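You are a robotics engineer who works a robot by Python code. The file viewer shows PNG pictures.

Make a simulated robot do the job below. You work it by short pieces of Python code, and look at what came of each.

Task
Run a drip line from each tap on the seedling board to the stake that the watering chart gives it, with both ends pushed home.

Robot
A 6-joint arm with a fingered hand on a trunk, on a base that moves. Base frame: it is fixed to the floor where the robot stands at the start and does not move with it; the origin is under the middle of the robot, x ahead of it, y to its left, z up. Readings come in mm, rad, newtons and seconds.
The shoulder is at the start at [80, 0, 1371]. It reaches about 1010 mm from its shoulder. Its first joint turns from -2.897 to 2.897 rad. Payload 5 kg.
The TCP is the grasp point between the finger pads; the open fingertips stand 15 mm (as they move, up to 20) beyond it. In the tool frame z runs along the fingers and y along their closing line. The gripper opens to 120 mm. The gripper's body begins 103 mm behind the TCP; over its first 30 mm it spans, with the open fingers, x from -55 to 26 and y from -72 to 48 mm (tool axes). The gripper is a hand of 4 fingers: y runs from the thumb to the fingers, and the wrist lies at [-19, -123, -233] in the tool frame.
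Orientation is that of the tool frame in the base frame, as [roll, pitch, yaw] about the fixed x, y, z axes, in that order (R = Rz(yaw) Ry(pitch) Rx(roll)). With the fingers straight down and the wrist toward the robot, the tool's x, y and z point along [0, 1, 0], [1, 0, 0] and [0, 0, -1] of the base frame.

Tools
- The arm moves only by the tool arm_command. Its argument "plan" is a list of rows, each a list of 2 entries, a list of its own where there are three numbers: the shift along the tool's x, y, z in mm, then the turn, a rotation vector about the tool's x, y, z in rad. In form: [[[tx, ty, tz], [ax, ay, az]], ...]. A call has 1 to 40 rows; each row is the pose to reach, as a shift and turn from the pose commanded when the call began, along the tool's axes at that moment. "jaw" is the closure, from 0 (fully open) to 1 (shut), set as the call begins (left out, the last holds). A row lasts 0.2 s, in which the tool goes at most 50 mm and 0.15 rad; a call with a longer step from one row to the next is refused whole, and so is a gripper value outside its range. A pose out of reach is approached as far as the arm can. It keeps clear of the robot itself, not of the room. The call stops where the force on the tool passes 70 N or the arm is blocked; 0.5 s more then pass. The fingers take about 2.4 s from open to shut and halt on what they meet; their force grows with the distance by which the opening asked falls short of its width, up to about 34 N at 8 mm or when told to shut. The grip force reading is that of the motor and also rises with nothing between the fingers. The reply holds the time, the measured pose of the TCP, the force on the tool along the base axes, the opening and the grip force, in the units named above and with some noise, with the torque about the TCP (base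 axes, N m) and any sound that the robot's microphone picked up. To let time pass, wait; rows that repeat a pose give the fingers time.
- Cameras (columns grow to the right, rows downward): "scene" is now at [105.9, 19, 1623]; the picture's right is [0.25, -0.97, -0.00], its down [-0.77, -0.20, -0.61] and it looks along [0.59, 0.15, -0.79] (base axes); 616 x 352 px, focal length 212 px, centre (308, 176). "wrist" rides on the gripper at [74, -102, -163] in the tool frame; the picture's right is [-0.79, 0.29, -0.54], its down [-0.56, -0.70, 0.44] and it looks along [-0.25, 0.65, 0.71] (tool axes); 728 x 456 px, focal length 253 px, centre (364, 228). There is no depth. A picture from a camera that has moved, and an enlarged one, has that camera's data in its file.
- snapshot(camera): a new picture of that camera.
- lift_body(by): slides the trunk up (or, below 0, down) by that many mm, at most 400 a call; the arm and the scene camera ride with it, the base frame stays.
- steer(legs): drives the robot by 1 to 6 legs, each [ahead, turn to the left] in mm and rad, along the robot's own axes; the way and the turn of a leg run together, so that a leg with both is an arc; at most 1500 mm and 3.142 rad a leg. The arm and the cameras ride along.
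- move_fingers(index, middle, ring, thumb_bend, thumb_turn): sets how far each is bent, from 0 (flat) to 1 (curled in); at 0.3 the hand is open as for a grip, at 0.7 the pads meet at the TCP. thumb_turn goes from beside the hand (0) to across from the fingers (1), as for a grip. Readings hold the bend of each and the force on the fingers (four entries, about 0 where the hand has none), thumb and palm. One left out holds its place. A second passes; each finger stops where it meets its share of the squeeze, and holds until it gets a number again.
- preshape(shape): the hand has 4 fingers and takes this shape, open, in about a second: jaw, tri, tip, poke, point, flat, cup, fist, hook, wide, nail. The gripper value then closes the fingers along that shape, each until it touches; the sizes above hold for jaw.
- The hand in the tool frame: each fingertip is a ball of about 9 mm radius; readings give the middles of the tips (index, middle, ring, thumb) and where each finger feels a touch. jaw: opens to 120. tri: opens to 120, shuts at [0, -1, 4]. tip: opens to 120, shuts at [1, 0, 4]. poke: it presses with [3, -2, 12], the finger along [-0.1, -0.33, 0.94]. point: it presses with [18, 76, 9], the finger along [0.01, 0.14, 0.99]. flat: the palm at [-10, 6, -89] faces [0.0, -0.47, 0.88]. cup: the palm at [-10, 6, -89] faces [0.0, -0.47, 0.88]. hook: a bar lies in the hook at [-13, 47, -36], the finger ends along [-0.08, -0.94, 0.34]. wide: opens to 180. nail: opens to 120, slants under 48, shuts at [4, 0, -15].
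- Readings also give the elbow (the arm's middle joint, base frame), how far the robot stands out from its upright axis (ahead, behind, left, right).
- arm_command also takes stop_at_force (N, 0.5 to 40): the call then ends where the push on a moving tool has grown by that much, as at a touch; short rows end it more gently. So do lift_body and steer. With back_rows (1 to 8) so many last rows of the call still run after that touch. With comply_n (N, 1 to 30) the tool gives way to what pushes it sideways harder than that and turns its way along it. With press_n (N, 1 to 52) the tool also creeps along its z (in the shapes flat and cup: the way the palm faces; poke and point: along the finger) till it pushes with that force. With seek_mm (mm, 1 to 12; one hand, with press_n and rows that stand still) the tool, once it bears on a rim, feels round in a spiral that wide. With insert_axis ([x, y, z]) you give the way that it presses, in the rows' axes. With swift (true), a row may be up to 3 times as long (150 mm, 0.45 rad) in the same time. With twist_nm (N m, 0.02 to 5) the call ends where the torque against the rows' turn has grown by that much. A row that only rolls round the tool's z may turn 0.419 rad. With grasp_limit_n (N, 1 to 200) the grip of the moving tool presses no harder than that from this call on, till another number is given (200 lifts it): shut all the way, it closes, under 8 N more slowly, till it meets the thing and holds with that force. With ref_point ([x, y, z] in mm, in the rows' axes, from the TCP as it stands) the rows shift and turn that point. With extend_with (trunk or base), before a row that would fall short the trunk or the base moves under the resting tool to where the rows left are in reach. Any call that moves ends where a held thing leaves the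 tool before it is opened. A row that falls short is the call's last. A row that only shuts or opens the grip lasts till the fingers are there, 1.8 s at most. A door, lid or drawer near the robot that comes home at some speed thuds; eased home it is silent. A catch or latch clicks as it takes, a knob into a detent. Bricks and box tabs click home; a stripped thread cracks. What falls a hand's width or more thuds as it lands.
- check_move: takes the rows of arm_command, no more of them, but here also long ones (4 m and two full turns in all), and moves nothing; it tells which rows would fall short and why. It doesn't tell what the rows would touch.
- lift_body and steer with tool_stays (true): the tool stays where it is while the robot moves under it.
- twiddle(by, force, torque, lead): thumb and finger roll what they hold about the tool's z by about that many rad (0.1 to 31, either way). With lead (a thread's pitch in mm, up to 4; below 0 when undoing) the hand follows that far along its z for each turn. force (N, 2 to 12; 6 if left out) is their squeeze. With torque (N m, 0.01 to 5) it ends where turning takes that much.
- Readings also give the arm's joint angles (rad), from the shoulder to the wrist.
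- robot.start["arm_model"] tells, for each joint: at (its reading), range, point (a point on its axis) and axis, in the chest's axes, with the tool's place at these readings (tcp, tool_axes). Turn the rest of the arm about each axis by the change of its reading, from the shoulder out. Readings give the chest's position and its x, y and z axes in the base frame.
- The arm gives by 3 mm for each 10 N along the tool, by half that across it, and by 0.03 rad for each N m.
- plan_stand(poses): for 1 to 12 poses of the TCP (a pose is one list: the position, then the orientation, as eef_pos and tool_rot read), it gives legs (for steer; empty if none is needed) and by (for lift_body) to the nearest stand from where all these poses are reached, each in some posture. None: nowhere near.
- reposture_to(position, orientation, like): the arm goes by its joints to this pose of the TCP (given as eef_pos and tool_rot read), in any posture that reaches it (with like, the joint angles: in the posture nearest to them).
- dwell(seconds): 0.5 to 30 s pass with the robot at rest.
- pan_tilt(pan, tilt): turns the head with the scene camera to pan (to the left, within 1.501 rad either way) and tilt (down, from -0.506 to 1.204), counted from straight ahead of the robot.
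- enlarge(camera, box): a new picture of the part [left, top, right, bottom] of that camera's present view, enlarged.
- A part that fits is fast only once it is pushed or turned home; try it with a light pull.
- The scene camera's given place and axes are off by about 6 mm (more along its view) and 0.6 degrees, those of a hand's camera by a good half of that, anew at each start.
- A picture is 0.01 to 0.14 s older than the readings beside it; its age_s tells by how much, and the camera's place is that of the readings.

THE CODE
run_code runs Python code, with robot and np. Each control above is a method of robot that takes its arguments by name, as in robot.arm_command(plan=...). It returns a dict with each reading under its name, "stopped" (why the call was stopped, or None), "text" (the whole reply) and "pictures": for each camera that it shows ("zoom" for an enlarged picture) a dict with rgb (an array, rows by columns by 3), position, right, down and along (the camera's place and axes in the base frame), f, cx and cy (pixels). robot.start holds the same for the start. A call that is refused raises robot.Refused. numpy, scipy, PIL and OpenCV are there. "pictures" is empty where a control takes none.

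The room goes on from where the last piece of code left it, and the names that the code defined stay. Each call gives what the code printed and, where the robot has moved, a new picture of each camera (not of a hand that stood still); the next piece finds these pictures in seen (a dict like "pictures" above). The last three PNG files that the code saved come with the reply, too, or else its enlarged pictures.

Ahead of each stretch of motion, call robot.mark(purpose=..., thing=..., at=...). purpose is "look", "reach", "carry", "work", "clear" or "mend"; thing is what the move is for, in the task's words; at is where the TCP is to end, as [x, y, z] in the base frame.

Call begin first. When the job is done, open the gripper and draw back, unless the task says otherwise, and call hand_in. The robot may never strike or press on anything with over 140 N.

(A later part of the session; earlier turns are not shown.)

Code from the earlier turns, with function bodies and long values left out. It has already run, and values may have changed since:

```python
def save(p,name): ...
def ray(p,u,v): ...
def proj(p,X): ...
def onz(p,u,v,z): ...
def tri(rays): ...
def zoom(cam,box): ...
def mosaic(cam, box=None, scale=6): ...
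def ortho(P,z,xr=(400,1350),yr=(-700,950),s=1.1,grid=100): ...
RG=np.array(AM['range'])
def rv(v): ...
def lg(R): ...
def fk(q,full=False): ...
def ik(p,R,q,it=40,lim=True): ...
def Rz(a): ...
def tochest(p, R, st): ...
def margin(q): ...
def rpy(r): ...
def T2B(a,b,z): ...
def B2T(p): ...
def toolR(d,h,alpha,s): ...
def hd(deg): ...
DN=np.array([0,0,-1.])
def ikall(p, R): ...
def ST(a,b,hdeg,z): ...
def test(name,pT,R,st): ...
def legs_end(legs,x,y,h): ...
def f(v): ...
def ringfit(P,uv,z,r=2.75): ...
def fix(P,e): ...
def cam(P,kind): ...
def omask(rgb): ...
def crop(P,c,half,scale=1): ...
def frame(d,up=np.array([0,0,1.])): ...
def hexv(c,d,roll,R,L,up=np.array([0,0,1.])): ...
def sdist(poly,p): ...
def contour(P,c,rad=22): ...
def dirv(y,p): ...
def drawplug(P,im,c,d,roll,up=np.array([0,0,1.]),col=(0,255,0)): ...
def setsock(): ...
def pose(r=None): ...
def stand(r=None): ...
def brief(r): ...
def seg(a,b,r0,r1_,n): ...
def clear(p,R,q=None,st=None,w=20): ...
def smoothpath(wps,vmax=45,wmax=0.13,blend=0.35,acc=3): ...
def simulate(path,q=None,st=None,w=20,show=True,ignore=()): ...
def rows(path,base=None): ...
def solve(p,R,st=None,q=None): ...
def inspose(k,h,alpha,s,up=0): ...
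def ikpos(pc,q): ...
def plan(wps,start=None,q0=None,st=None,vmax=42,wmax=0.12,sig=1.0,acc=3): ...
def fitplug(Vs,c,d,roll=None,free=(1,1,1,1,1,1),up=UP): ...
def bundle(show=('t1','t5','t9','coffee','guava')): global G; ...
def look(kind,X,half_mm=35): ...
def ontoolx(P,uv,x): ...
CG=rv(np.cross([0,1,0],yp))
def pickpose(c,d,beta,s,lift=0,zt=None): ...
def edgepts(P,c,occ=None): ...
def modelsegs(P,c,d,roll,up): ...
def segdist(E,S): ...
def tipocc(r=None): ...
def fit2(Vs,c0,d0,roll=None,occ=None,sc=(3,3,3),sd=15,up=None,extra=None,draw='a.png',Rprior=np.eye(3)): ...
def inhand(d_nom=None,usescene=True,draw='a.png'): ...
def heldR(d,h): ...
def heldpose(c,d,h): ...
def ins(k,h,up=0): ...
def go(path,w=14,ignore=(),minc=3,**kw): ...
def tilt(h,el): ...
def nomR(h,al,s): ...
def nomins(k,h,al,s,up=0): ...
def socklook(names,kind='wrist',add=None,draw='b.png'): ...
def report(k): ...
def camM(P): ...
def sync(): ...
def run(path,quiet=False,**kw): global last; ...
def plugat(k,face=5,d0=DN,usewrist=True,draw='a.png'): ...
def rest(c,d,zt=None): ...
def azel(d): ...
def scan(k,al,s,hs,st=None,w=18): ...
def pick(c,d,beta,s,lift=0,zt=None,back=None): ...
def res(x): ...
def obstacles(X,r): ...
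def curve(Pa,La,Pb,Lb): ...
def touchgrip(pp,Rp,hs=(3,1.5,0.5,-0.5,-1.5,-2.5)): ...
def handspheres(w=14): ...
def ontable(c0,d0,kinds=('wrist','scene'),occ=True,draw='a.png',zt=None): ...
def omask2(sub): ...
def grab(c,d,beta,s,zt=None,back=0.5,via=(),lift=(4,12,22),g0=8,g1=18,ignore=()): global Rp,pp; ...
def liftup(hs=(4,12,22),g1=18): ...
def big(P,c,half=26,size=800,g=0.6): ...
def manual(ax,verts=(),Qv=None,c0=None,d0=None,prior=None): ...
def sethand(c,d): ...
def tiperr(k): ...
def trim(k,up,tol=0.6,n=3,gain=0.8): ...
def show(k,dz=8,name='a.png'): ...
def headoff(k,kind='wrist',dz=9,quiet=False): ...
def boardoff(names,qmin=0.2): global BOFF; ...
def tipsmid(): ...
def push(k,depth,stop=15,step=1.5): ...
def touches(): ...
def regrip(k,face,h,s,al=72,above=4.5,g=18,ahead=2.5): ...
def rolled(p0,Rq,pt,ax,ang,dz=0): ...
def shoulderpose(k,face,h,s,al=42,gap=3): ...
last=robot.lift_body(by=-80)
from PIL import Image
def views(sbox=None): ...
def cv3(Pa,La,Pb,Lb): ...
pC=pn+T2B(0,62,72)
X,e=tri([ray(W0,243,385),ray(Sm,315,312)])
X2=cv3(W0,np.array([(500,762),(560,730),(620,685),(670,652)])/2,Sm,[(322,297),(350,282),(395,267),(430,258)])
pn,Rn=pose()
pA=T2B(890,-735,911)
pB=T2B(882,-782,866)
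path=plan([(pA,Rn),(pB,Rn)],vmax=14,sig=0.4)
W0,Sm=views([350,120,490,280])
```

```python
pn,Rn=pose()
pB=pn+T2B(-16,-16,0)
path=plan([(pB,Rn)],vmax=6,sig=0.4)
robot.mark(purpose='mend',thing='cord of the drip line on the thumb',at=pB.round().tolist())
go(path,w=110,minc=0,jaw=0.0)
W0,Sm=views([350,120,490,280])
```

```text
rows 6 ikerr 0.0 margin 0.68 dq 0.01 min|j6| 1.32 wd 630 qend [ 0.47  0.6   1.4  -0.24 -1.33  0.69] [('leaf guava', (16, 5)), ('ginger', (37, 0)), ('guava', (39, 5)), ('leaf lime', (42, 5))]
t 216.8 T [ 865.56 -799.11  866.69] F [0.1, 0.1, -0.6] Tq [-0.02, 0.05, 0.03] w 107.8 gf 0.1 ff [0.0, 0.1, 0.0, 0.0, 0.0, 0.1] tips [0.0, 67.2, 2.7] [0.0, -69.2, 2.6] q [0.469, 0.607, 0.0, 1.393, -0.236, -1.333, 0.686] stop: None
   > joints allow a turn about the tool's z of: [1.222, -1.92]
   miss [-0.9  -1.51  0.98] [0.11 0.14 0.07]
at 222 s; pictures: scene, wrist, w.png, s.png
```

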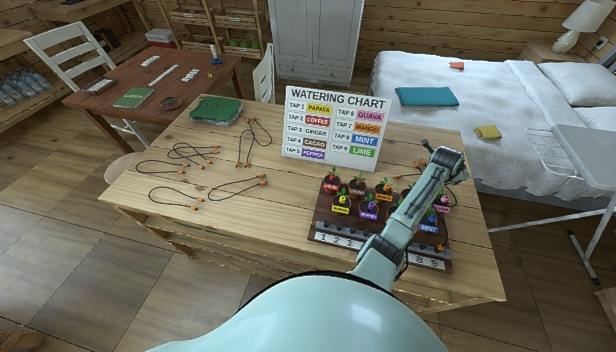

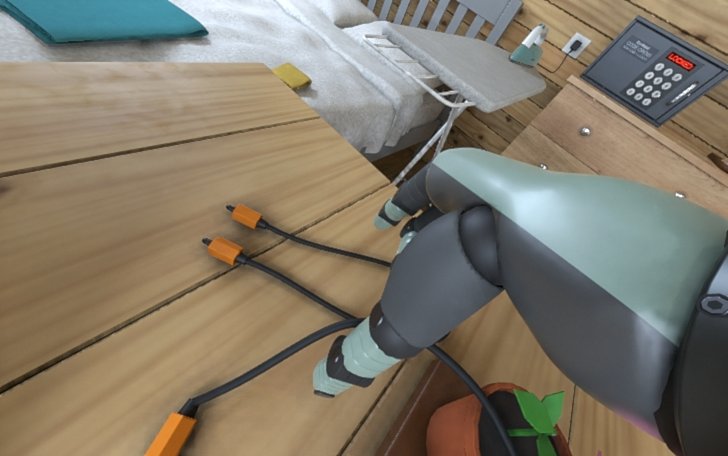

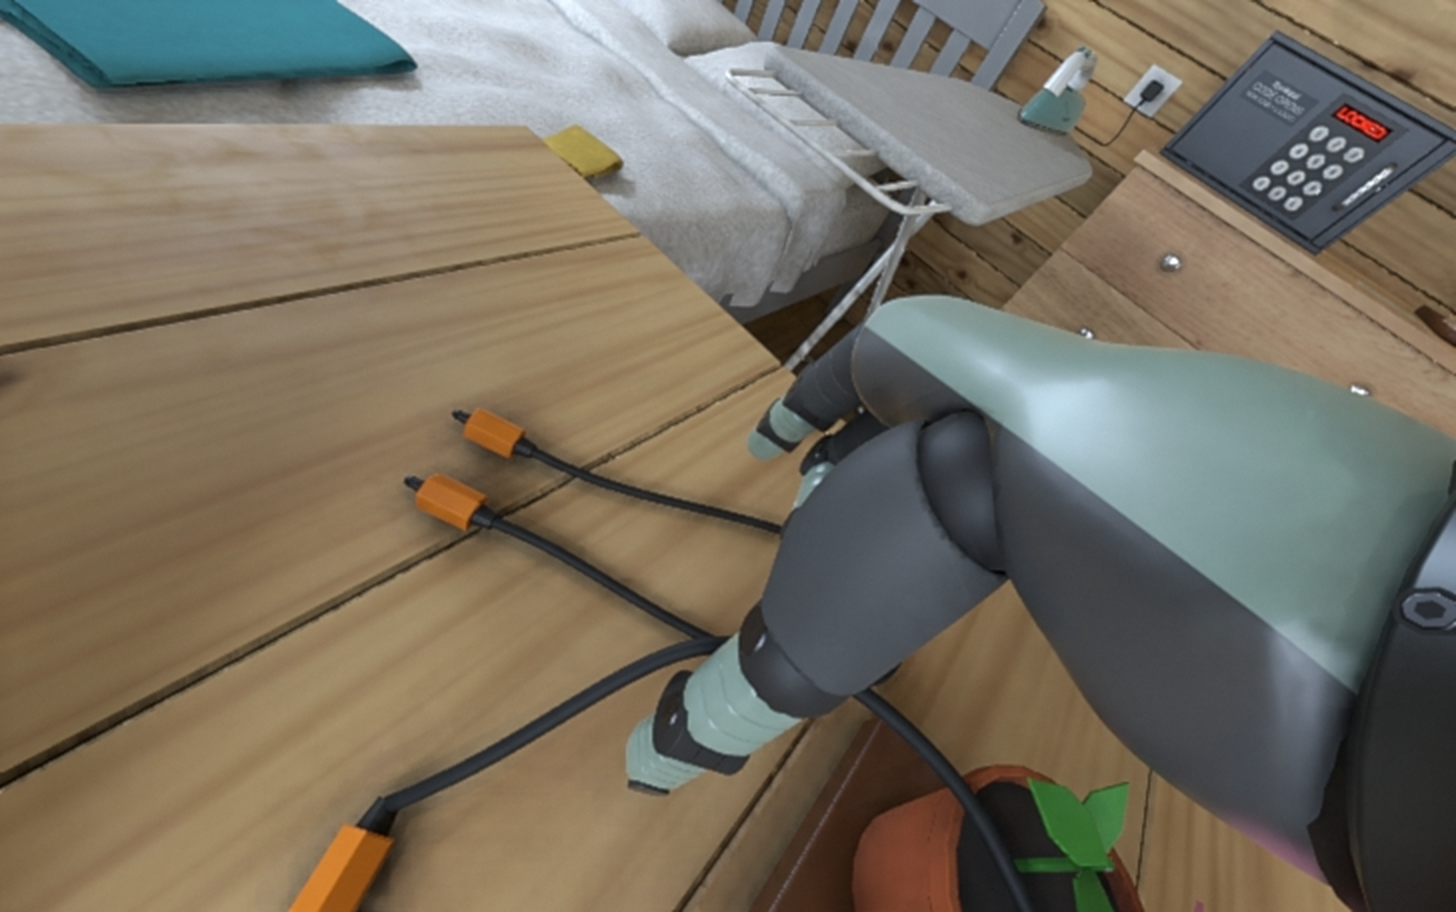

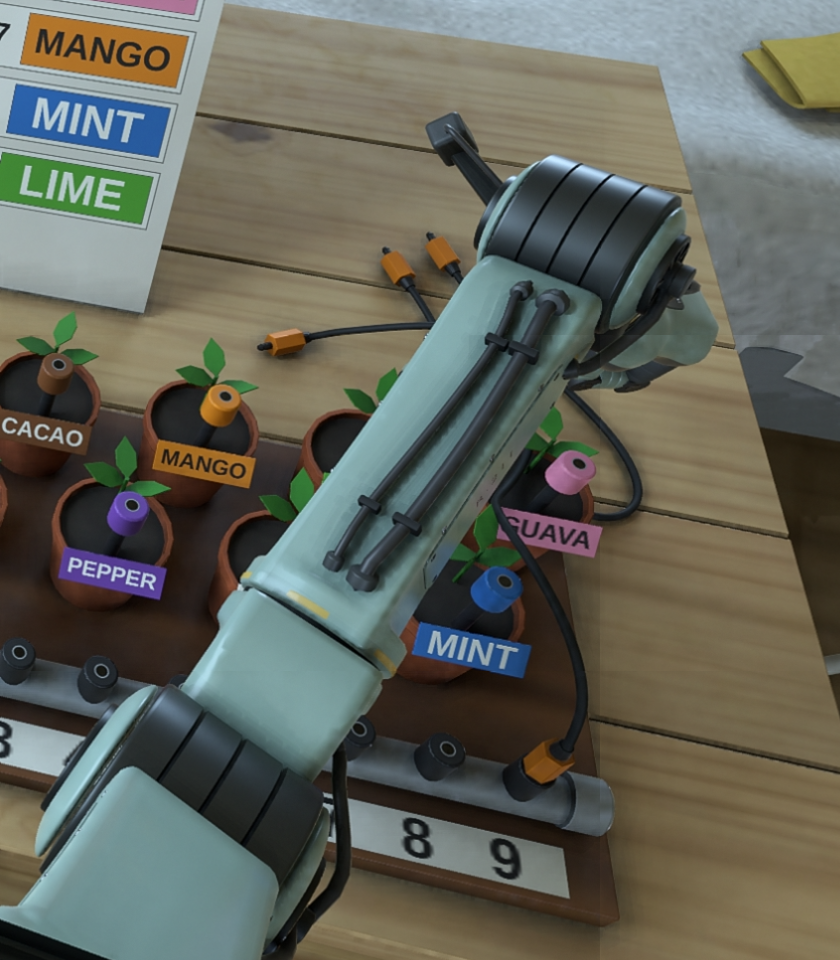

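```python
a_=onz(Sm,258,348,827.5);b_=onz(Sm,313,337,827.5);print(B2T(a_),B2T(b_))
c,d=ontable((a_+b_)/2,(a_-b_)/np.linalg.norm(a_-b_),kinds=('scene',))
X2=cv3(W0,np.array([(400,798),(500,750),(600,692),(670,655),(715,645)])/2,Sm,[(313,337),(350,330),(400,325),(435,327),(470,333)])
pn,Rn=pose();print((X2-pn)@Rn)
pp,Rp=pick(c,d,13,1,back=1.5);q=solve(pp,Rp);print(q,margin(q),sorted(clear(pp,Rp,q,stand(),27).items(),key=lambda t:t[1])[:5])
print(RG)
```

```text
[ 861.53 -644.6   827.5 ] [ 880.89 -682.42  827.5 ]
plug [ 869.2  -663.4   827.78] (np.float64(112.8), np.float64(0.9)) cost 0.152 [0. 0.]
[200. 399.] [ 877.65 -681.97  831.84] 0.0
[250. 375.] [ 866.24 -705.57  863.35] 0.0
[300. 346.] [ 858.71 -729.58  882.75] 0.0
[335.  327.5] [ 852.83 -747.79  891.45] 0.1
[357.5 322.5] [ 846.24 -755.42  899.16] 0.7
[[  53.41 -100.91   45.26]
 [  40.36  -83.81   10.36]
 [  27.77  -65.    -11.93]
 [  16.72  -50.97  -23.03]
 [   9.41  -46.79  -32.53]]
[ 0.53  0.75  0.    0.99  0.65 -1.45 -0.81] 0.5534941308997026 [('table', np.float64(0.6076673689015024)), ('leaf guava', np.float64(13.722371450522814)), ('leaf lime', np.float64(22.85560390377767)), ('mint', np.float64(33.91742069729043)), ('pot lime', np.float64(34.06475718319177))]
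[[-2.86  2.86]
 [-1.15  2.16]
 [ 0.    0.  ]
 [ 0.03  2.57]
 [-2.86  2.86]
 [-2.01  2.01]
 [-3.    3.  ]]
at 224 s; pictures: a.png
```

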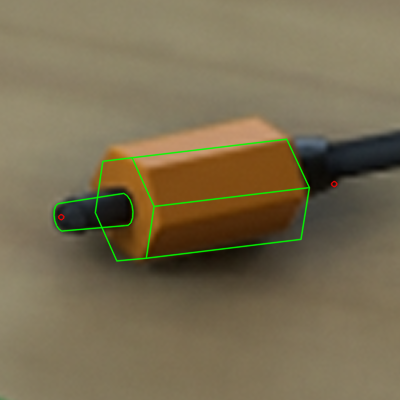

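```python
pn,Rn=pose()
pH=pp+T2B(0,-22,92)
path=plan([(pn+T2B(-2,30,4),Rn),(pn+T2B(0,65,55),None),(pH,Rp,'j')],vmax=16,wmax=0.10,sig=0.6)
robot.mark(purpose='mend',thing='loose end of the drip line from tap 9',at=pp.round().tolist())
go(path,w=110,minc=0)
W0,Sm=views([350,120,490,280])
```

```text
rows 19 ikerr 0.0 margin 0.38 dq 0.10 min|j6| 1.34 wd 678 qend [ 0.56  0.83  1.1   0.65 -1.63 -0.72] [('leaf lime', (-2, 10)), ('leaf guava', (18, 0)), ('pot lime', (24, 5)), ('guava', (39, 0))]
NOT RUN every row is in reach
Traceback (most recent call last):
  File "code115", line 6, in <module>
    go(path,w=110,minc=0)
    ~~^^^^^^^^^^^^^^^^^^^
  File "code33", line 6, in go
    print('NOT RUN',txt.split('\n')[0]);raise RuntimeError('path')
                                        ^^^^^^^^^^^^^^^^^^^^^^^^^^
RuntimeError: path
at 225 s; pictures: scene, wrist
```

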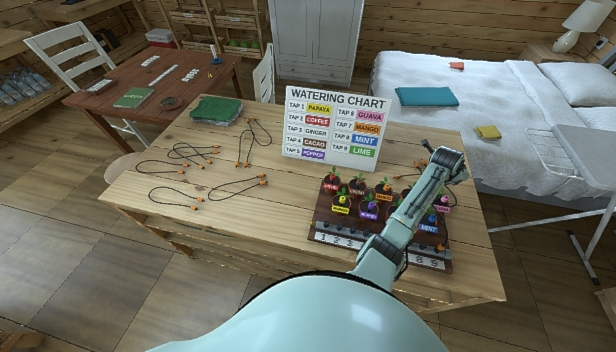

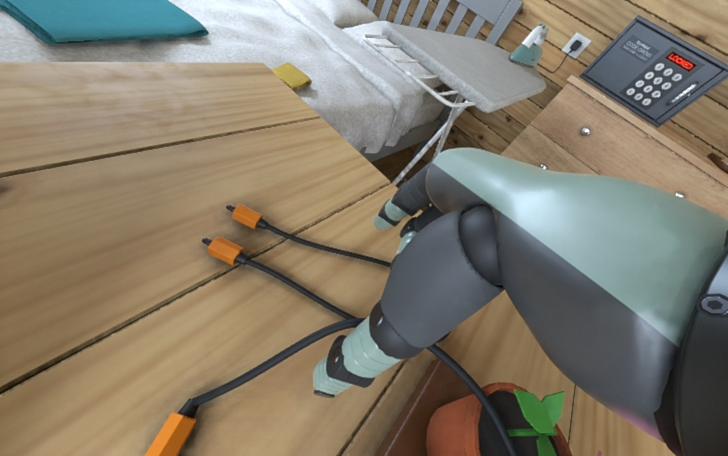

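```python
pH=pp+T2B(8,-18,95)
path=plan([(pn+T2B(0,30,4),Rn),(pn+T2B(12,62,60),None),(pH,Rp,'j')],vmax=16,wmax=0.10,sig=0.6)
robot.mark(purpose='mend',thing='loose end of the drip line from tap 9',at=pp.round().tolist())
go(path,w=100,minc=0)
W0,Sm=views([350,120,490,280])
```

```text
rows 19 ikerr 0.0 margin 0.39 dq 0.10 min|j6| 1.34 wd 682 qend [ 0.55  0.85  1.08  0.65 -1.61 -0.71] [('leaf lime', (13, 13)), ('leaf guava', (18, 0)), ('pot lime', (34, 4)), ('guava', (39, 0))]
t 230.0 T [ 878.6  -683.37  912.21] F [0.8, -0.3, 0.5] Tq [0.0, 0.02, -0.01] w 107.8 gf 0.0 ff [0.0, 0.1, 0.1, 0.0, 0.1, 0.1] tips [0.0, 67.2, 2.7] [0.0, -69.2, 2.6] q [0.548, 0.846, 0.0, 1.077, 0.642, -1.613, -0.71] stop: None
   > joints allow a turn about the tool's z of: [2.443, -0.524]
   miss [-0.67 -1.18  1.08] [-0.11 -0.08 -0.21]
at 235 s; pictures: scene, wrist, w.png, s.png
```

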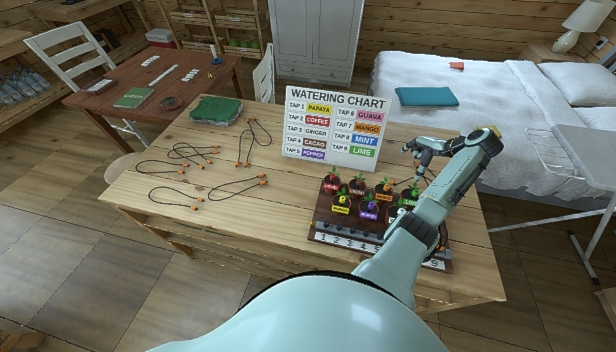

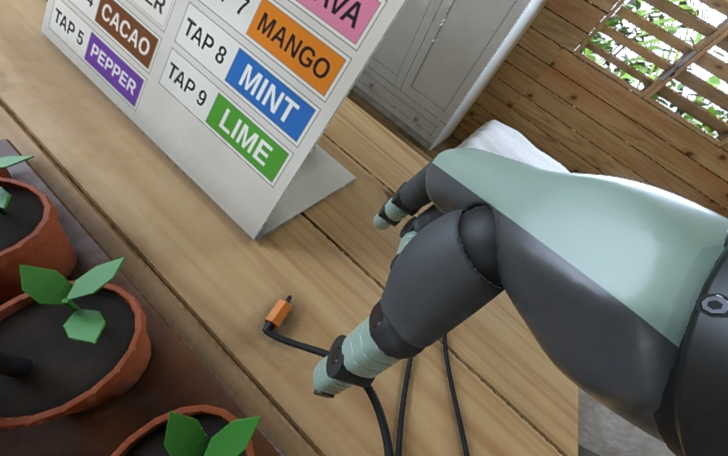

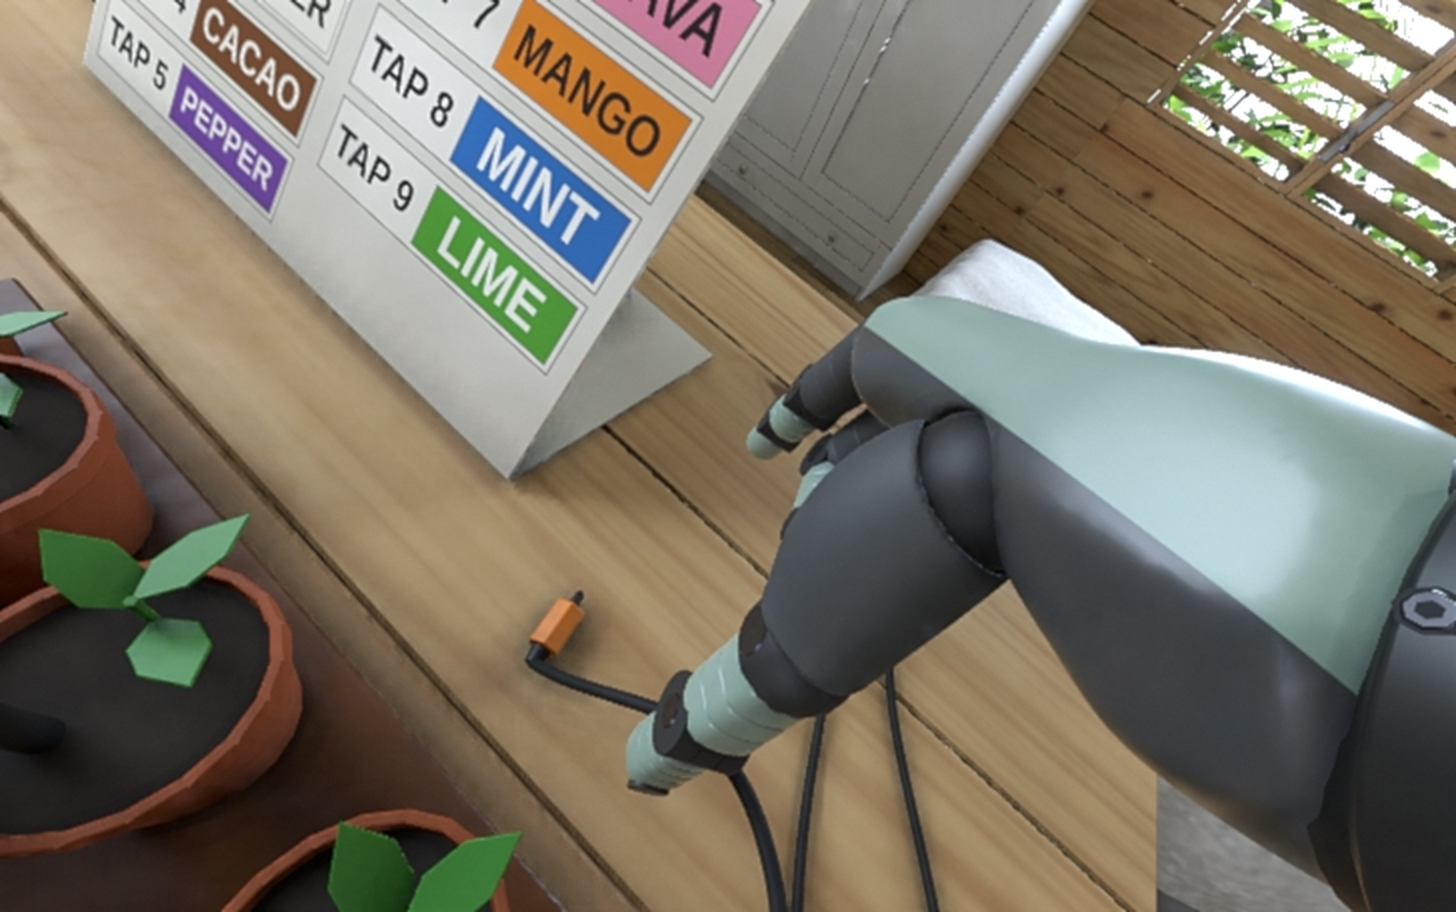

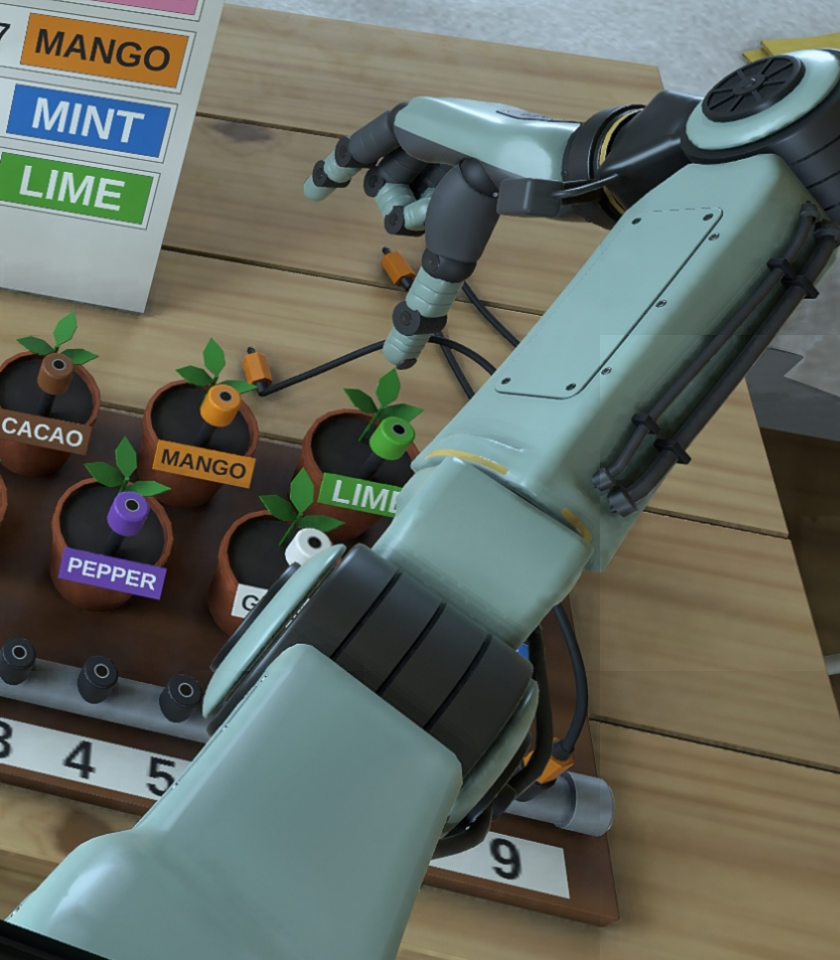

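```python
a_=onz(W0,580/2,595/2,827.5);b_=onz(W0,533/2,660/2,827.5);print(B2T(a_),B2T(b_))
c,d=ontable((a_+b_)/2,(a_-b_)/np.linalg.norm(a_-b_))
X2=cv3(W0,np.array([(550,673),(600,692),(650,708),(745,795),(765,850),(775,900)])/2,Sm,[(262,392),(320,368),(385,346),(435,340),(465,350),(495,372),(520,410)])
for be in (13,8,4):
    pp,Rp=pick(c,d,be,1,back=1.5);q=solve(pp,Rp);print(q,margin(q),[(k,round(v)) for k,v in sorted(clear(pp,Rp,q,stand(),27).items(),key=lambda t:t[1])[:6]])
pp,Rp=pick(c,d,13,1,back=1.5);print((X2-pp)@Rp)
```

```text
[ 859.85 -640.52  827.5 ] [ 824.61 -648.73  827.5 ]
plug [ 841.64 -644.9   826.66] (np.float64(13.9), np.float64(-2.8)) cost 0.062 [ 0.3  -0.64]
[275.  336.5] [ 820.3  -661.2   852.59] 0.0
[300. 346.] [ 822.82 -681.81  875.24] 0.0
[325. 354.] [ 827.94 -698.91  886.63] 0.1
[372.5 397.5] [ 822.68 -735.59  910.67] 0.0
[382.5 425. ] [ 815.29 -747.54  913.02] 0.0
[387.5 450. ] [ 808.27 -756.18  912.95] 0.1
[ 0.17  0.43  0.    1.55 -0.54 -1.51  1.17] 0.49898261338965066 [('leaf mango', -35), ('leaf lime', -10), ('pot lime', -3), ('mango', -1), ('table', 1), ('pepper', 7)]
[ 0.15  0.47  0.    1.5  -0.57 -1.56  1.13] 0.4424190893832234 [('leaf mango', -26), ('leaf lime', -4), ('table', 1), ('pot lime', 3), ('pepper', 9), ('mango', 11)]
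[ 0.14  0.5   0.    1.45 -0.6  -1.61  1.1 ] 0.40203766576229194 [('leaf mango', -19), ('leaf lime', 1), ('table', 2), ('pot lime', 9), ('pepper', 13), ('pot mango', 19)]
[[ -14.     10.85  -40.4 ]
 [ -10.7    32.1   -62.35]
 [  -6.74   50.16  -72.66]
 [ -13.82   85.59  -98.08]
 [ -22.77   95.84 -102.3 ]
 [ -31.24  102.87 -104.01]]
at 238 s; pictures: a.png
```

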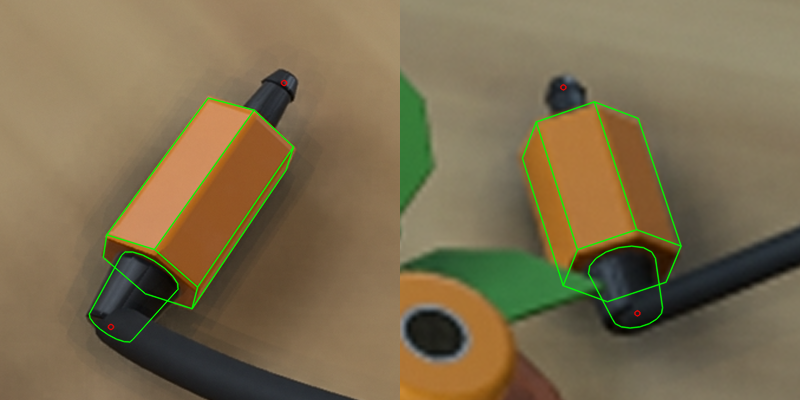

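```python
Wz=cam(mosaic('wrist',[240,280,360,380],6),'wrist');save(Wz,'w.png')
Sz=cam(mosaic('scene',[385,165,435,195],6),'scene');Image.fromarray(Sz['rgb']).resize((1200,720),Image.LANCZOS).save('s.png')
def lean(h,al,s=1): return toolR(DN,hd(h),np.radians(al),s)@CG.T
cp=T2B(820.5,-665,857)
for h in (-90,-100,-110,-120):
  for al in (10,20,30):
    R_=lean(h,al)
    p_=cp+hd(h+90)*6-R_@np.array([3.6,-1.2,-14]);q=solve(p_,R_)
    print(h,al,q[[1,3,4,5,6]],[(k,round(v)) for k,v in sorted(clear(p_,R_,q,stand(),16).items(),key=lambda t:t[1])[:5]])
for h in (-70,-90,-110,-130):
    p_,R_=shoulderpose('lime',2,h,1);q=solve(p_,R_)
    print(h,q[[1,3,4,5,6]],[(k,round(v)) for k,v in sorted(clear(p_-[0,0,8],R_,q,stand(),16).items(),key=lambda t:t[1])[:5]])
```

```text
-90 10 [ 0.42  1.67  0.11 -1.4  -0.42] [('pot lime', -5), ('leaf lime', -3), ('lime', 14), ('board', 17), ('leaf mango', 18)]
-90 20 [ 0.39  1.71 -0.06 -1.34 -0.44] [('pot lime', -1), ('leaf lime', 2), ('leaf mango', 5), ('pot mango', 15), ('board', 17)]
-90 30 [ 0.35  1.72 -0.24 -1.26 -0.45] [('cacao', -7), ('leaf mango', -6), ('pot lime', 3), ('leaf lime', 5), ('leaf cacao', 6)]
-100 10 [ 0.42  1.68 -0.03 -1.4  -0.23] [('leaf lime', 1), ('pot lime', 2), ('leaf mango', 14), ('pot mango', 17), ('lime', 17)]
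-100 20 [ 0.4   1.69 -0.21 -1.36 -0.25] [('leaf mango', 4), ('pot lime', 7), ('leaf lime', 9), ('pot mango', 12), ('cacao', 13)]
-100 30 [ 0.38  1.68 -0.4  -1.31 -0.26] [('leaf cacao', -10), ('cacao', -9), ('leaf mango', -7), ('pot mango', 6), ('leaf lime', 10)]
-110 10 [ 0.42  1.67 -0.17 -1.41 -0.04] [('leaf lime', 4), ('pot lime', 10), ('leaf mango', 11), ('pot mango', 13), ('board', 18)]
-110 20 [ 0.42  1.66 -0.36 -1.4  -0.06] [('leaf mango', 3), ('pot mango', 10), ('leaf cacao', 14), ('leaf lime', 15), ('pot lime', 15)]
-110 30 [ 0.42  1.62 -0.54 -1.37 -0.07] [('leaf cacao', -10), ('leaf mango', -5), ('pot mango', 7), ('leaf lime', 15), ('pepper', 16)]
-120 10 [ 0.43  1.65 -0.31 -1.45  0.15] [('leaf lime', 9), ('leaf mango', 10), ('pot mango', 11), ('pot lime', 19), ('board', 19)]
-120 20 [ 0.45  1.6  -0.48 -1.46  0.12] [('leaf mango', 3), ('pot mango', 10), ('leaf cacao', 17), ('pepper', 19), ('leaf lime', 19)]
-120 30 [ 0.47  1.53 -0.66 -1.45  0.1 ] [('leaf mango', -1), ('leaf cacao', 5), ('pot mango', 9), ('pepper', 17), ('board', 19)]
-70 [ 0.26  2.24  0.09 -1.53 -1.01] [('lime', 19), ('leaf lime', 27), ('leaf mint', 31), ('leaf ginger', 46), ('mint', 47)]
-90 [ 0.28  2.2  -0.32 -1.55 -0.71] [('lime', 19), ('leaf lime', 27), ('leaf mint', 37), ('leaf ginger', 37), ('ginger', 47)]
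-110 [ 0.36  2.07 -0.68 -1.65 -0.42] [('lime', 19), ('leaf lime', 27), ('leaf ginger', 32), ('leaf mint', 45), ('ginger', 46)]
-130 [ 0.47  1.88 -0.94 -1.79 -0.17] [('lime', 19), ('leaf lime', 28), ('leaf ginger', 30), ('leaf mint', 48), ('ginger', 48)]
at 243 s; pictures: w.png, s.png
```

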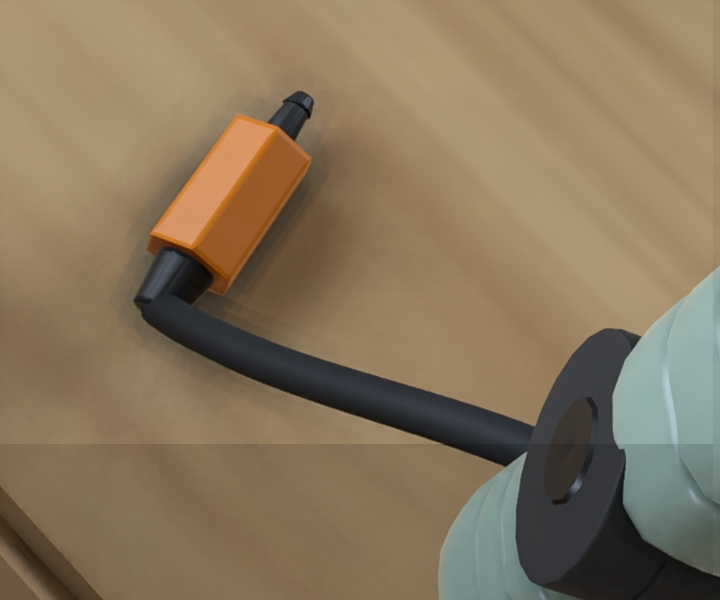

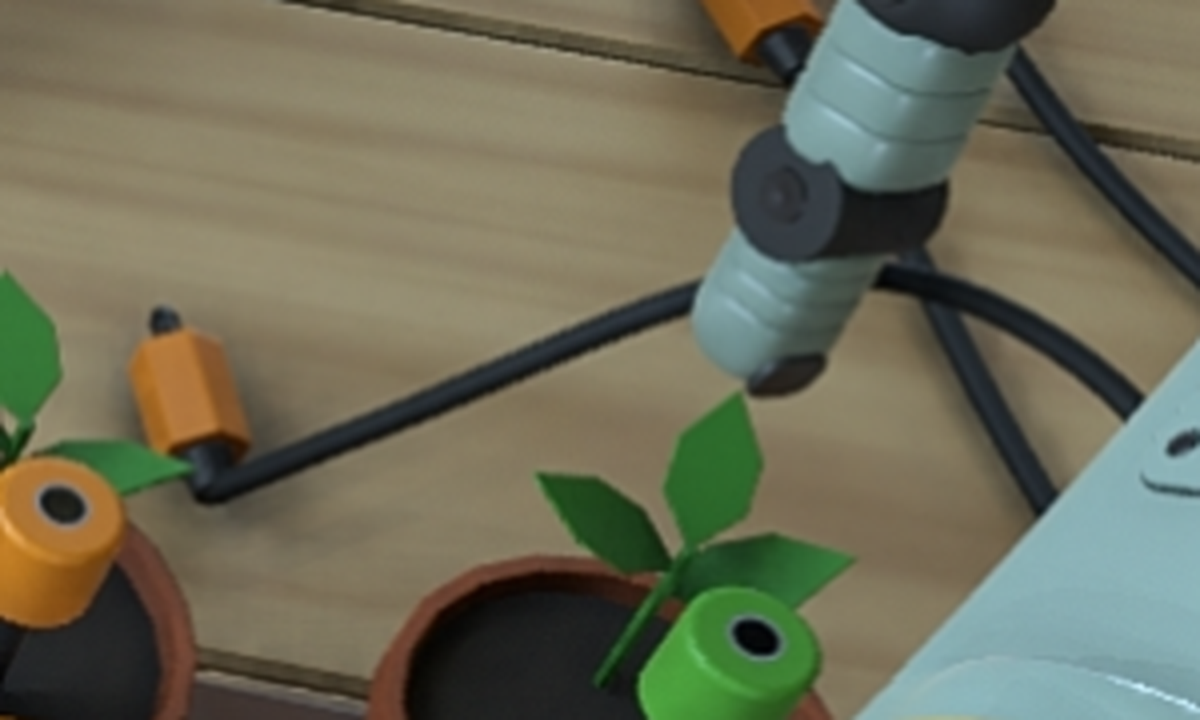

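```python
Rc1=lean(-106,18);CP=np.array([3.6,-1.2,-14])
pc1=cp+hd(-16)*10-Rc1@CP
path=plan([(pc1+T2B(8,10,52),Rc1,'j'),(pc1+T2B(3,8,14),Rc1),(pc1,Rc1)],vmax=12,wmax=0.075,sig=0.6)
robot.mark(purpose='mend',thing='loose end of the drip line from tap 9',at=pc1.round().tolist())
go(path,w=32,minc=-3,jaw=0.74)
W0,Sm=views([350,120,490,280])
pn,Rn=pose();Z=look('wrist',pn+Rn@CP,45);Image.fromarray((255*(Z['rgb']/255.)**0.7).astype(np.uint8)).save('a.png')
```

```text
rows 18 ikerr 0.0 margin 0.39 dq 0.09 min|j6| 1.38 wd 675 qend [ 0.27  0.42  1.66 -0.27 -1.38 -0.13] [('leaf mango', (7, 17)), ('leaf lime', (11, 17)), ('pot lime', (12, 17)), ('pot mango', (13, 15))]
t 247.6 T [ 829.02 -673.35  843.5 ] F [1.4, 0.0, 0.2] Tq [0.0, -0.06, 0.0] w 31.4 gf 0.0 ff [0.0, 0.0, 0.1, 0.0, 0.1, 0.0] tips [3.1, 25.2, -14.8] [2.4, -25.4, -16.8] q [0.267, 0.422, 0.0, 1.655, -0.267, -1.382, -0.129] stop: None
   > joints allow a turn about the tool's z of: [2.094, -2.094]
   miss [-0.43  2.3  -1.35] [-0.08  0.25  0.32]
at 248 s; pictures: scene, wrist, w.png, s.png, a.png
```

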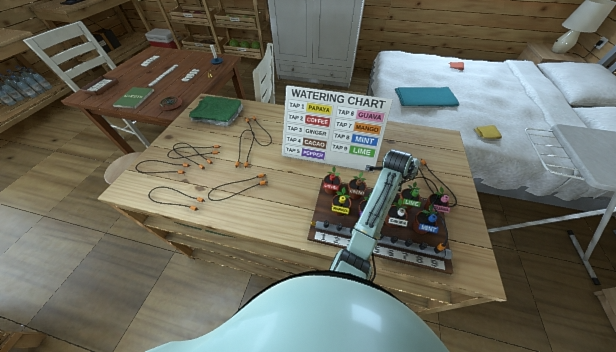

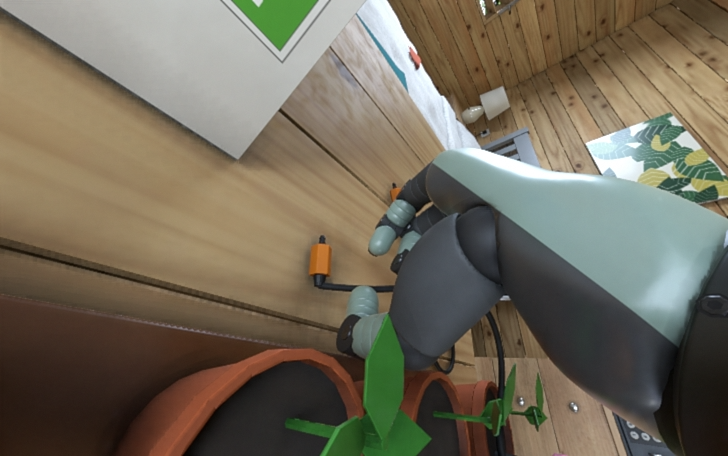

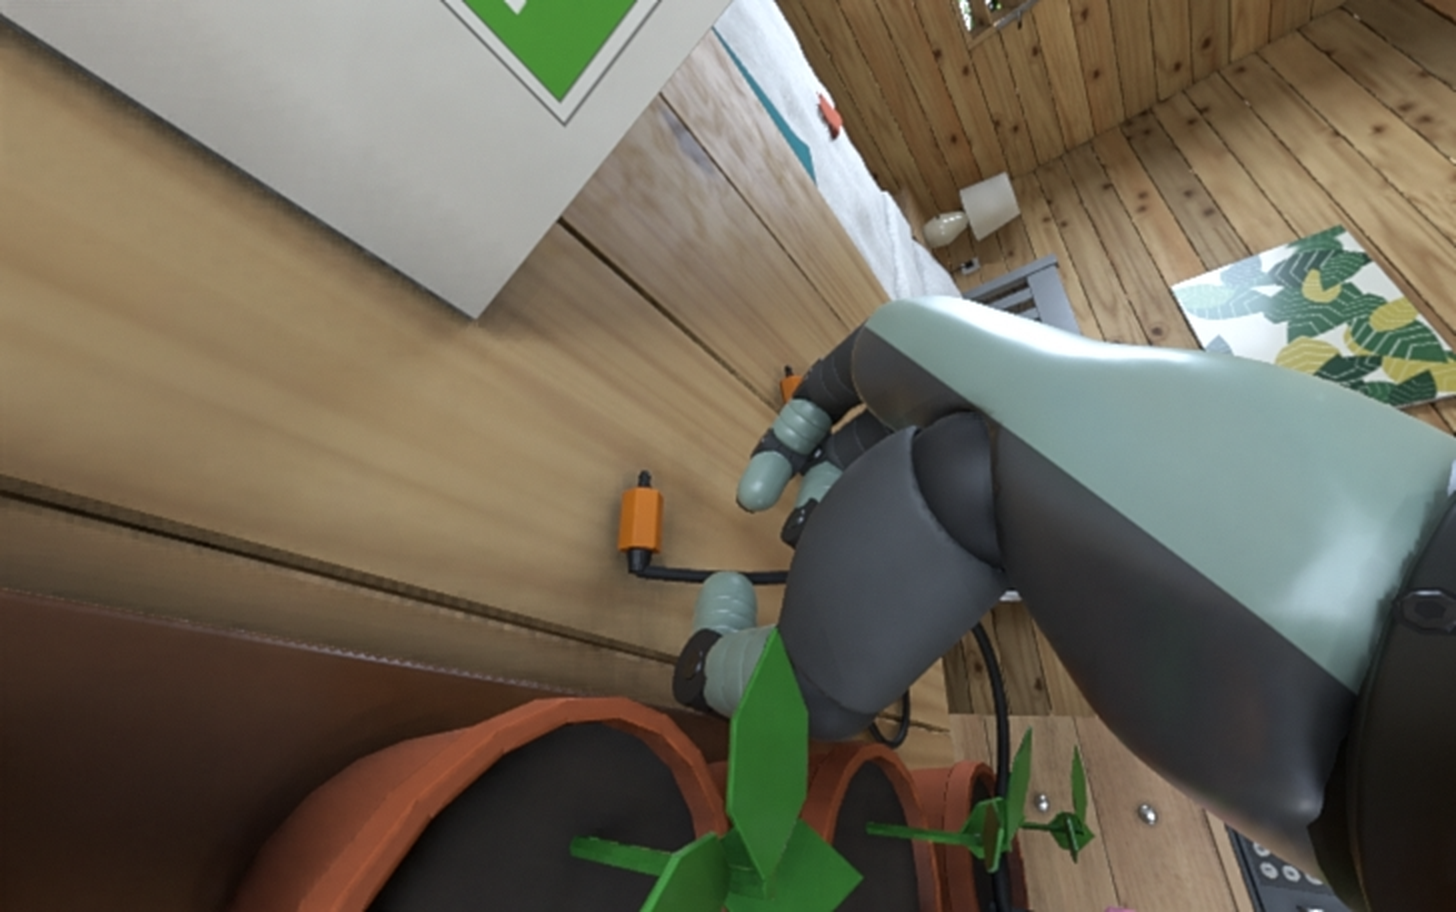

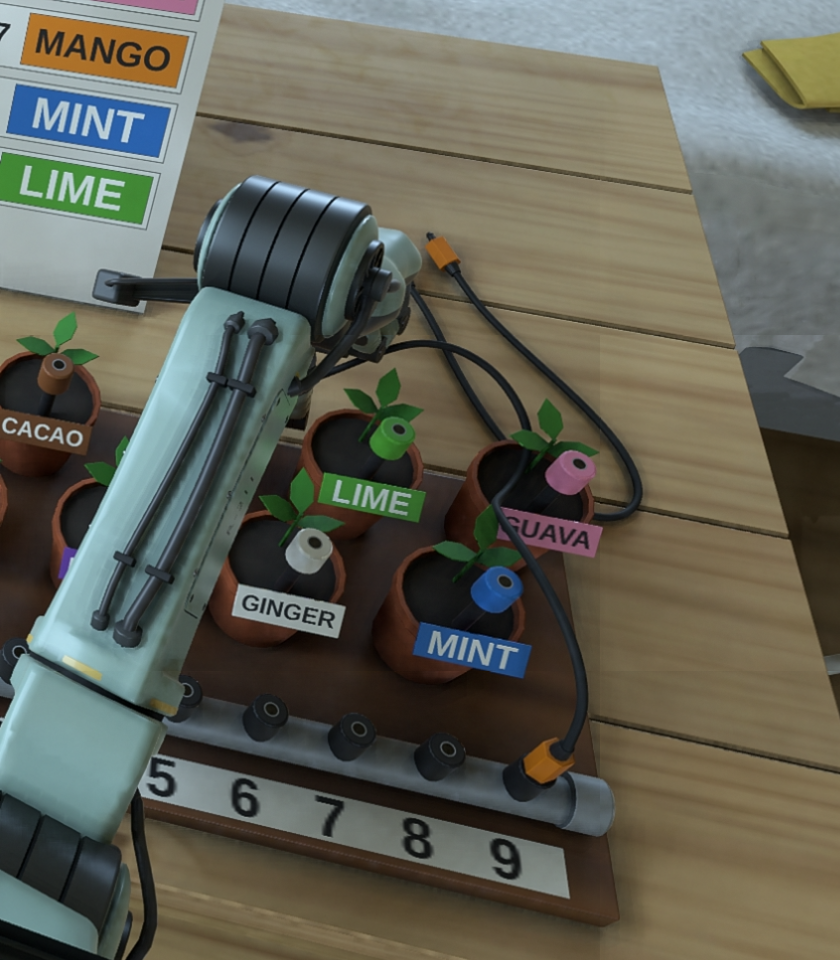

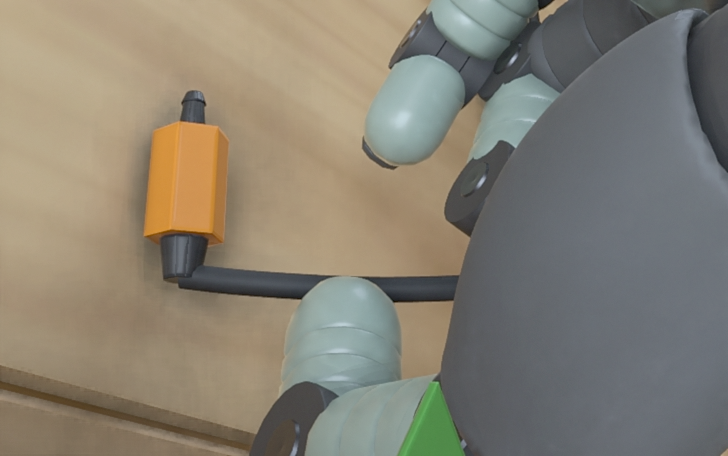

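```python
pn,Rn=pose()
cone=c-19*d
for X in [cone]+list(X2[:3]): print((X-pn)@Rn,proj(Z,X))
print(proj(Z,pn+Rn@np.array(last['fingertips'][3])),proj(Z,pn+Rn@np.array(last['fingertips'][0])))
X4=cv3(Z,[(400,289),(430,289),(455,288)],Sm,[(262,394),(300,379),(330,368),(360,355),(385,348),(440,344)]);print((X4-pn)@Rn)
```

```text
[ 24.95 -13.01   8.11] [203.62 256.25]
[  5.73 -11.53 -11.86] [335.06 269.63]
[-19.26  -2.36 -27.22] [494.13 271.85]
[-36.84   7.87 -33.09] [588.3  264.36]
[341.81 336.54] [402.02 128.08]
(400, 289) [ 816.89 -667.74  863.37] 0.1
(430, 289) [ 817.65 -671.98  867.28] 0.0
(455, 288) [ 818.54 -675.72  870.42] 0.0
[[ -4.51 -12.52 -19.92]
 [ -9.35 -10.43 -22.38]
 [-13.46  -8.38 -24.26]]
at 248 s; pictures: none, as the robot has not moved
```

```python
pn,Rn=pose()
run([(pn+Rn@np.array([0,-y_,-0.4]),Rn) for y_ in (1.5,3.5,5.5,7.5,9,9,9,9)],jaw=1.0,grasp_limit_n=6)
def near(half=45,g=0.7,name='a.png',off=(3.6,-1.2,-14)):
    pn,Rn=pose();Z=look('wrist',pn+Rn@np.array(off,float),half);Image.fromarray((255*(Z['rgb']/255.)**g).astype(np.uint8)).save(name);return Z
Z=near()
```

```text
t 249.6 T [ 821.26 -672.14  842.35] F [-0.3, 0.3, 0.3] Tq [-0.02, 0.04, -0.01] w 0.0 gf 6.6 ff [0.0, 0.0, 0.0, 0.0, 0.0, 0.1] tips [6.5, 6.3, -13.8] [2.4, -11.8, -15.1] q [0.265, 0.401, 0.0, 1.688, -0.267, -1.395, -0.133] stop: None
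   > mean force: [0.06, 0.02, 0.31]
   > joints allow a turn about the tool's z of: [2.094, -2.094]
   miss [ 0.83 -1.5  -1.21] [ 0.   -0.08 -0.03]
at 250 s; pictures: scene, wrist, a.png
```

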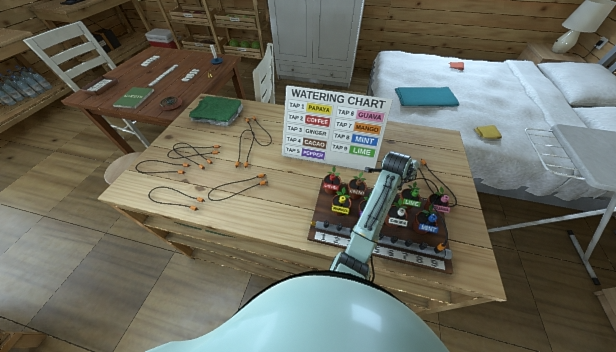

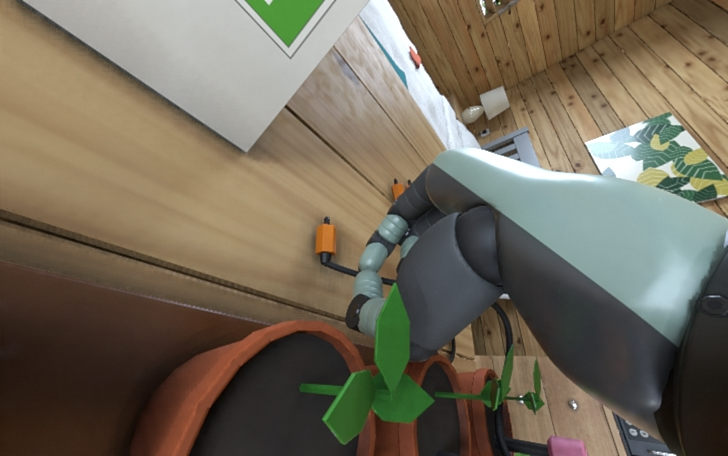

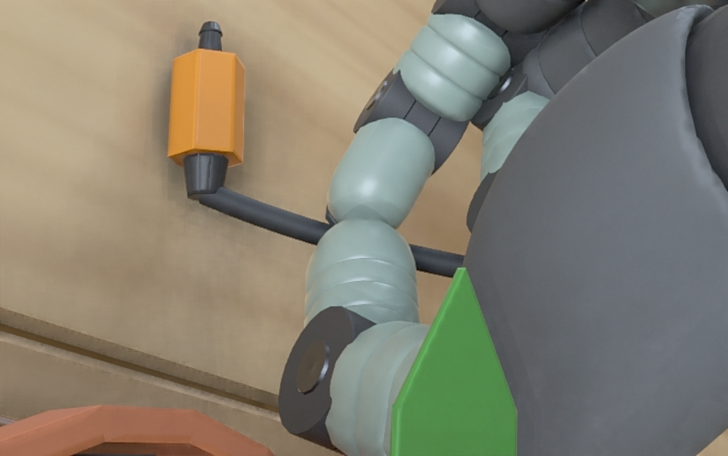

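```python
Z=near(18,0.55)
Sz=cam(mosaic('scene',[385,160,445,200],6),'scene');Image.fromarray(Sz['rgb']).resize((1080,720),Image.LANCZOS).save('s.png')
print(last['text'][:600])
```

```text
time_s: 249.6
eef_pos: [1008.6, -333.3, 843.8]
tool_rot: [3.105, 0.317, 1.634]
ft_force: [-0.3, 0.3, 0.3]
mean force: [0.06, 0.02, 0.31]
torque: [-0.02, 0.04, -0.01]
grip_width: 0.0
gripper_force: 6.6
shape: nail
bend: [0.76, 0.94, 0.96, 0.51, 1.0]
finger forces: [0.0, 0.0, 0.0, 0.0, 0.0, 0.1]
fingertips: [[6.5, 6.3, -13.8], [-11.9, -3.7, -58.1], [-33.1, -8.0, -66.9], [2.4, -11.8, -15.1]]
joint angles: [0.265, 0.401, 0.0, 1.688, -0.267, -1.395, -0.133]
elbow: [558.9, -316.5, 929.3]
joints allow a turn about the tool's z of: [2.094, -2.094]
trunk travel left (down, up): [-570.0, 270.0]
robot x,
at 250 s; pictures: a.png, s.png
```

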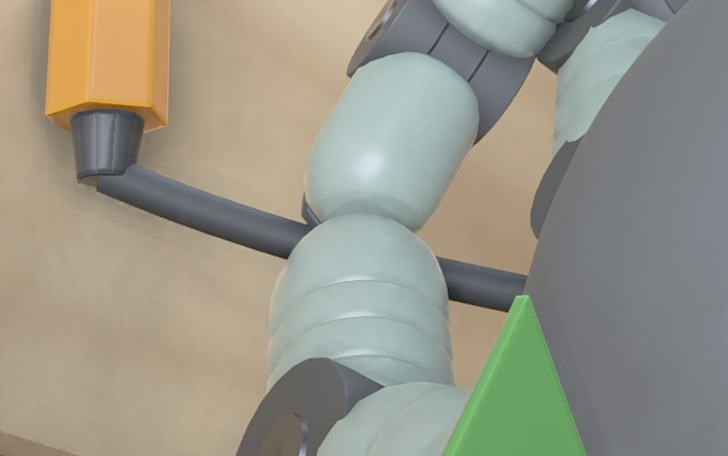

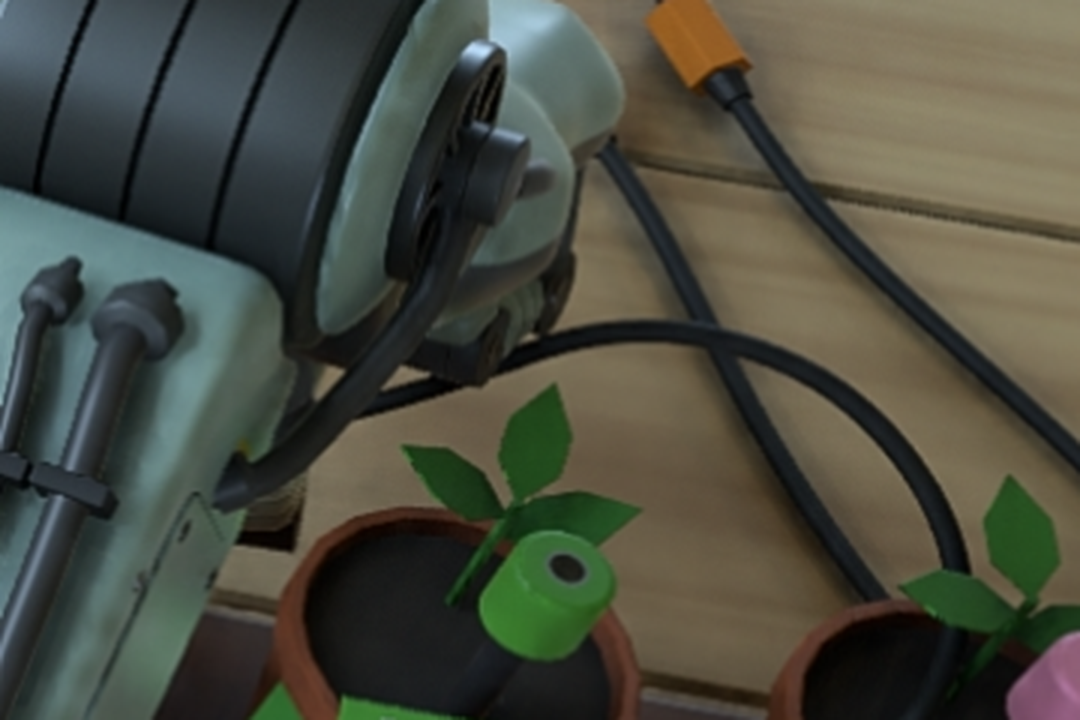

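```python
pn,Rn=pose()
Ls=np.array([(300,432),(365,412),(440,387),(520,357),(580,337),(660,329)])/3
X4=cv3(Z,[(290,238),(445,279),(480,285),(520,292)],Sz,Ls);print((X4-pn)@Rn)
cone=onz(Z,103,178,827);print(B2T(cone),(cone-pn)@Rn)
for u in Ls[1:]:
    o,dd=ray(Sz,*u);ot=(o-pn)@Rn;dt=dd@Rn
    print([ (ot+dt*(y_-ot[1])/dt[1]).round(1) for y_ in (-10,-5,0,5)])
```

```text
(290, 238) [ 830.88 -676.55  832.93] 2.4
(445, 279) [ 819.69 -677.58  856.98] 0.0
(480, 285) [ 819.01 -679.86  860.72] 0.0
(520, 292) [ 818.23 -682.41  865.  ] 0.0
[[  1.66  10.12   9.76]
 [ -9.91   0.61 -12.15]
 [-13.33   0.76 -14.97]
 [-17.19   0.9  -18.2 ]]
[ 827.32 -645.08  827.  ] [31.02 -2.58  5.95]
[array([-17.9, -10. , -29.4]), array([-16.7,  -5. , -23.5]), array([-15.5,   0. , -17.5]), array([-14.3,   5. , -11.6])]
[array([-32.5, -10. , -42.5]), array([-31.4,  -5. , -36.6]), array([-30.4,   0. , -30.8]), array([-29.3,   5. , -25. ])]
[array([-47.4, -10. , -56.9]), array([-46.5,  -5. , -51.2]), array([-45.5,   0. , -45.5]), array([-44.6,   5. , -39.8])]
[array([-58.2, -10. , -66.5]), array([-57.4,  -5. , -60.9]), array([-56.5,   0. , -55.3]), array([-55.6,   5. , -49.7])]
[array([-72.5, -10. , -73.4]), array([-71.7,  -5. , -67.9]), array([-71. ,   0. , -62.3]), array([-70.3,   5. , -56.8])]
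at 250 s; pictures: none, as the robot has not moved
```

```python
pn,Rn=pose()
run([(pn+Rn@np.array([-0.35*z_,0,z_]),Rn) for z_ in (0,0,1.5,3.5,5.5,5.5)],jaw=0.85)
Z=near(22,0.55)
Sz=cam(mosaic('scene',[385,160,445,200],6),'scene');Image.fromarray(Sz['rgb']).resize((1080,720),Image.LANCZOS).save('s.png')
```

```text
t 252.5 T [ 819.06 -674.6   837.81] F [0.1, -0.5, -0.2] Tq [-0.01, 0.0, 0.02] w 19.4 gf 0.1 ff [0.0, 0.1, 0.0, 0.0, 0.1, 0.1] tips [3.8, 19.1, -15.6] [3.5, -18.5, -15.7] q [0.272, 0.398, 0.0, 1.677, -0.264, -1.379, -0.134] stop: None
   > joints allow a turn about the tool's z of: [2.094, -2.094]
   miss [-1.35  0.97  0.09] [0.04 0.13 0.01]
at 253 s; pictures: scene, wrist, a.png, s.png
```

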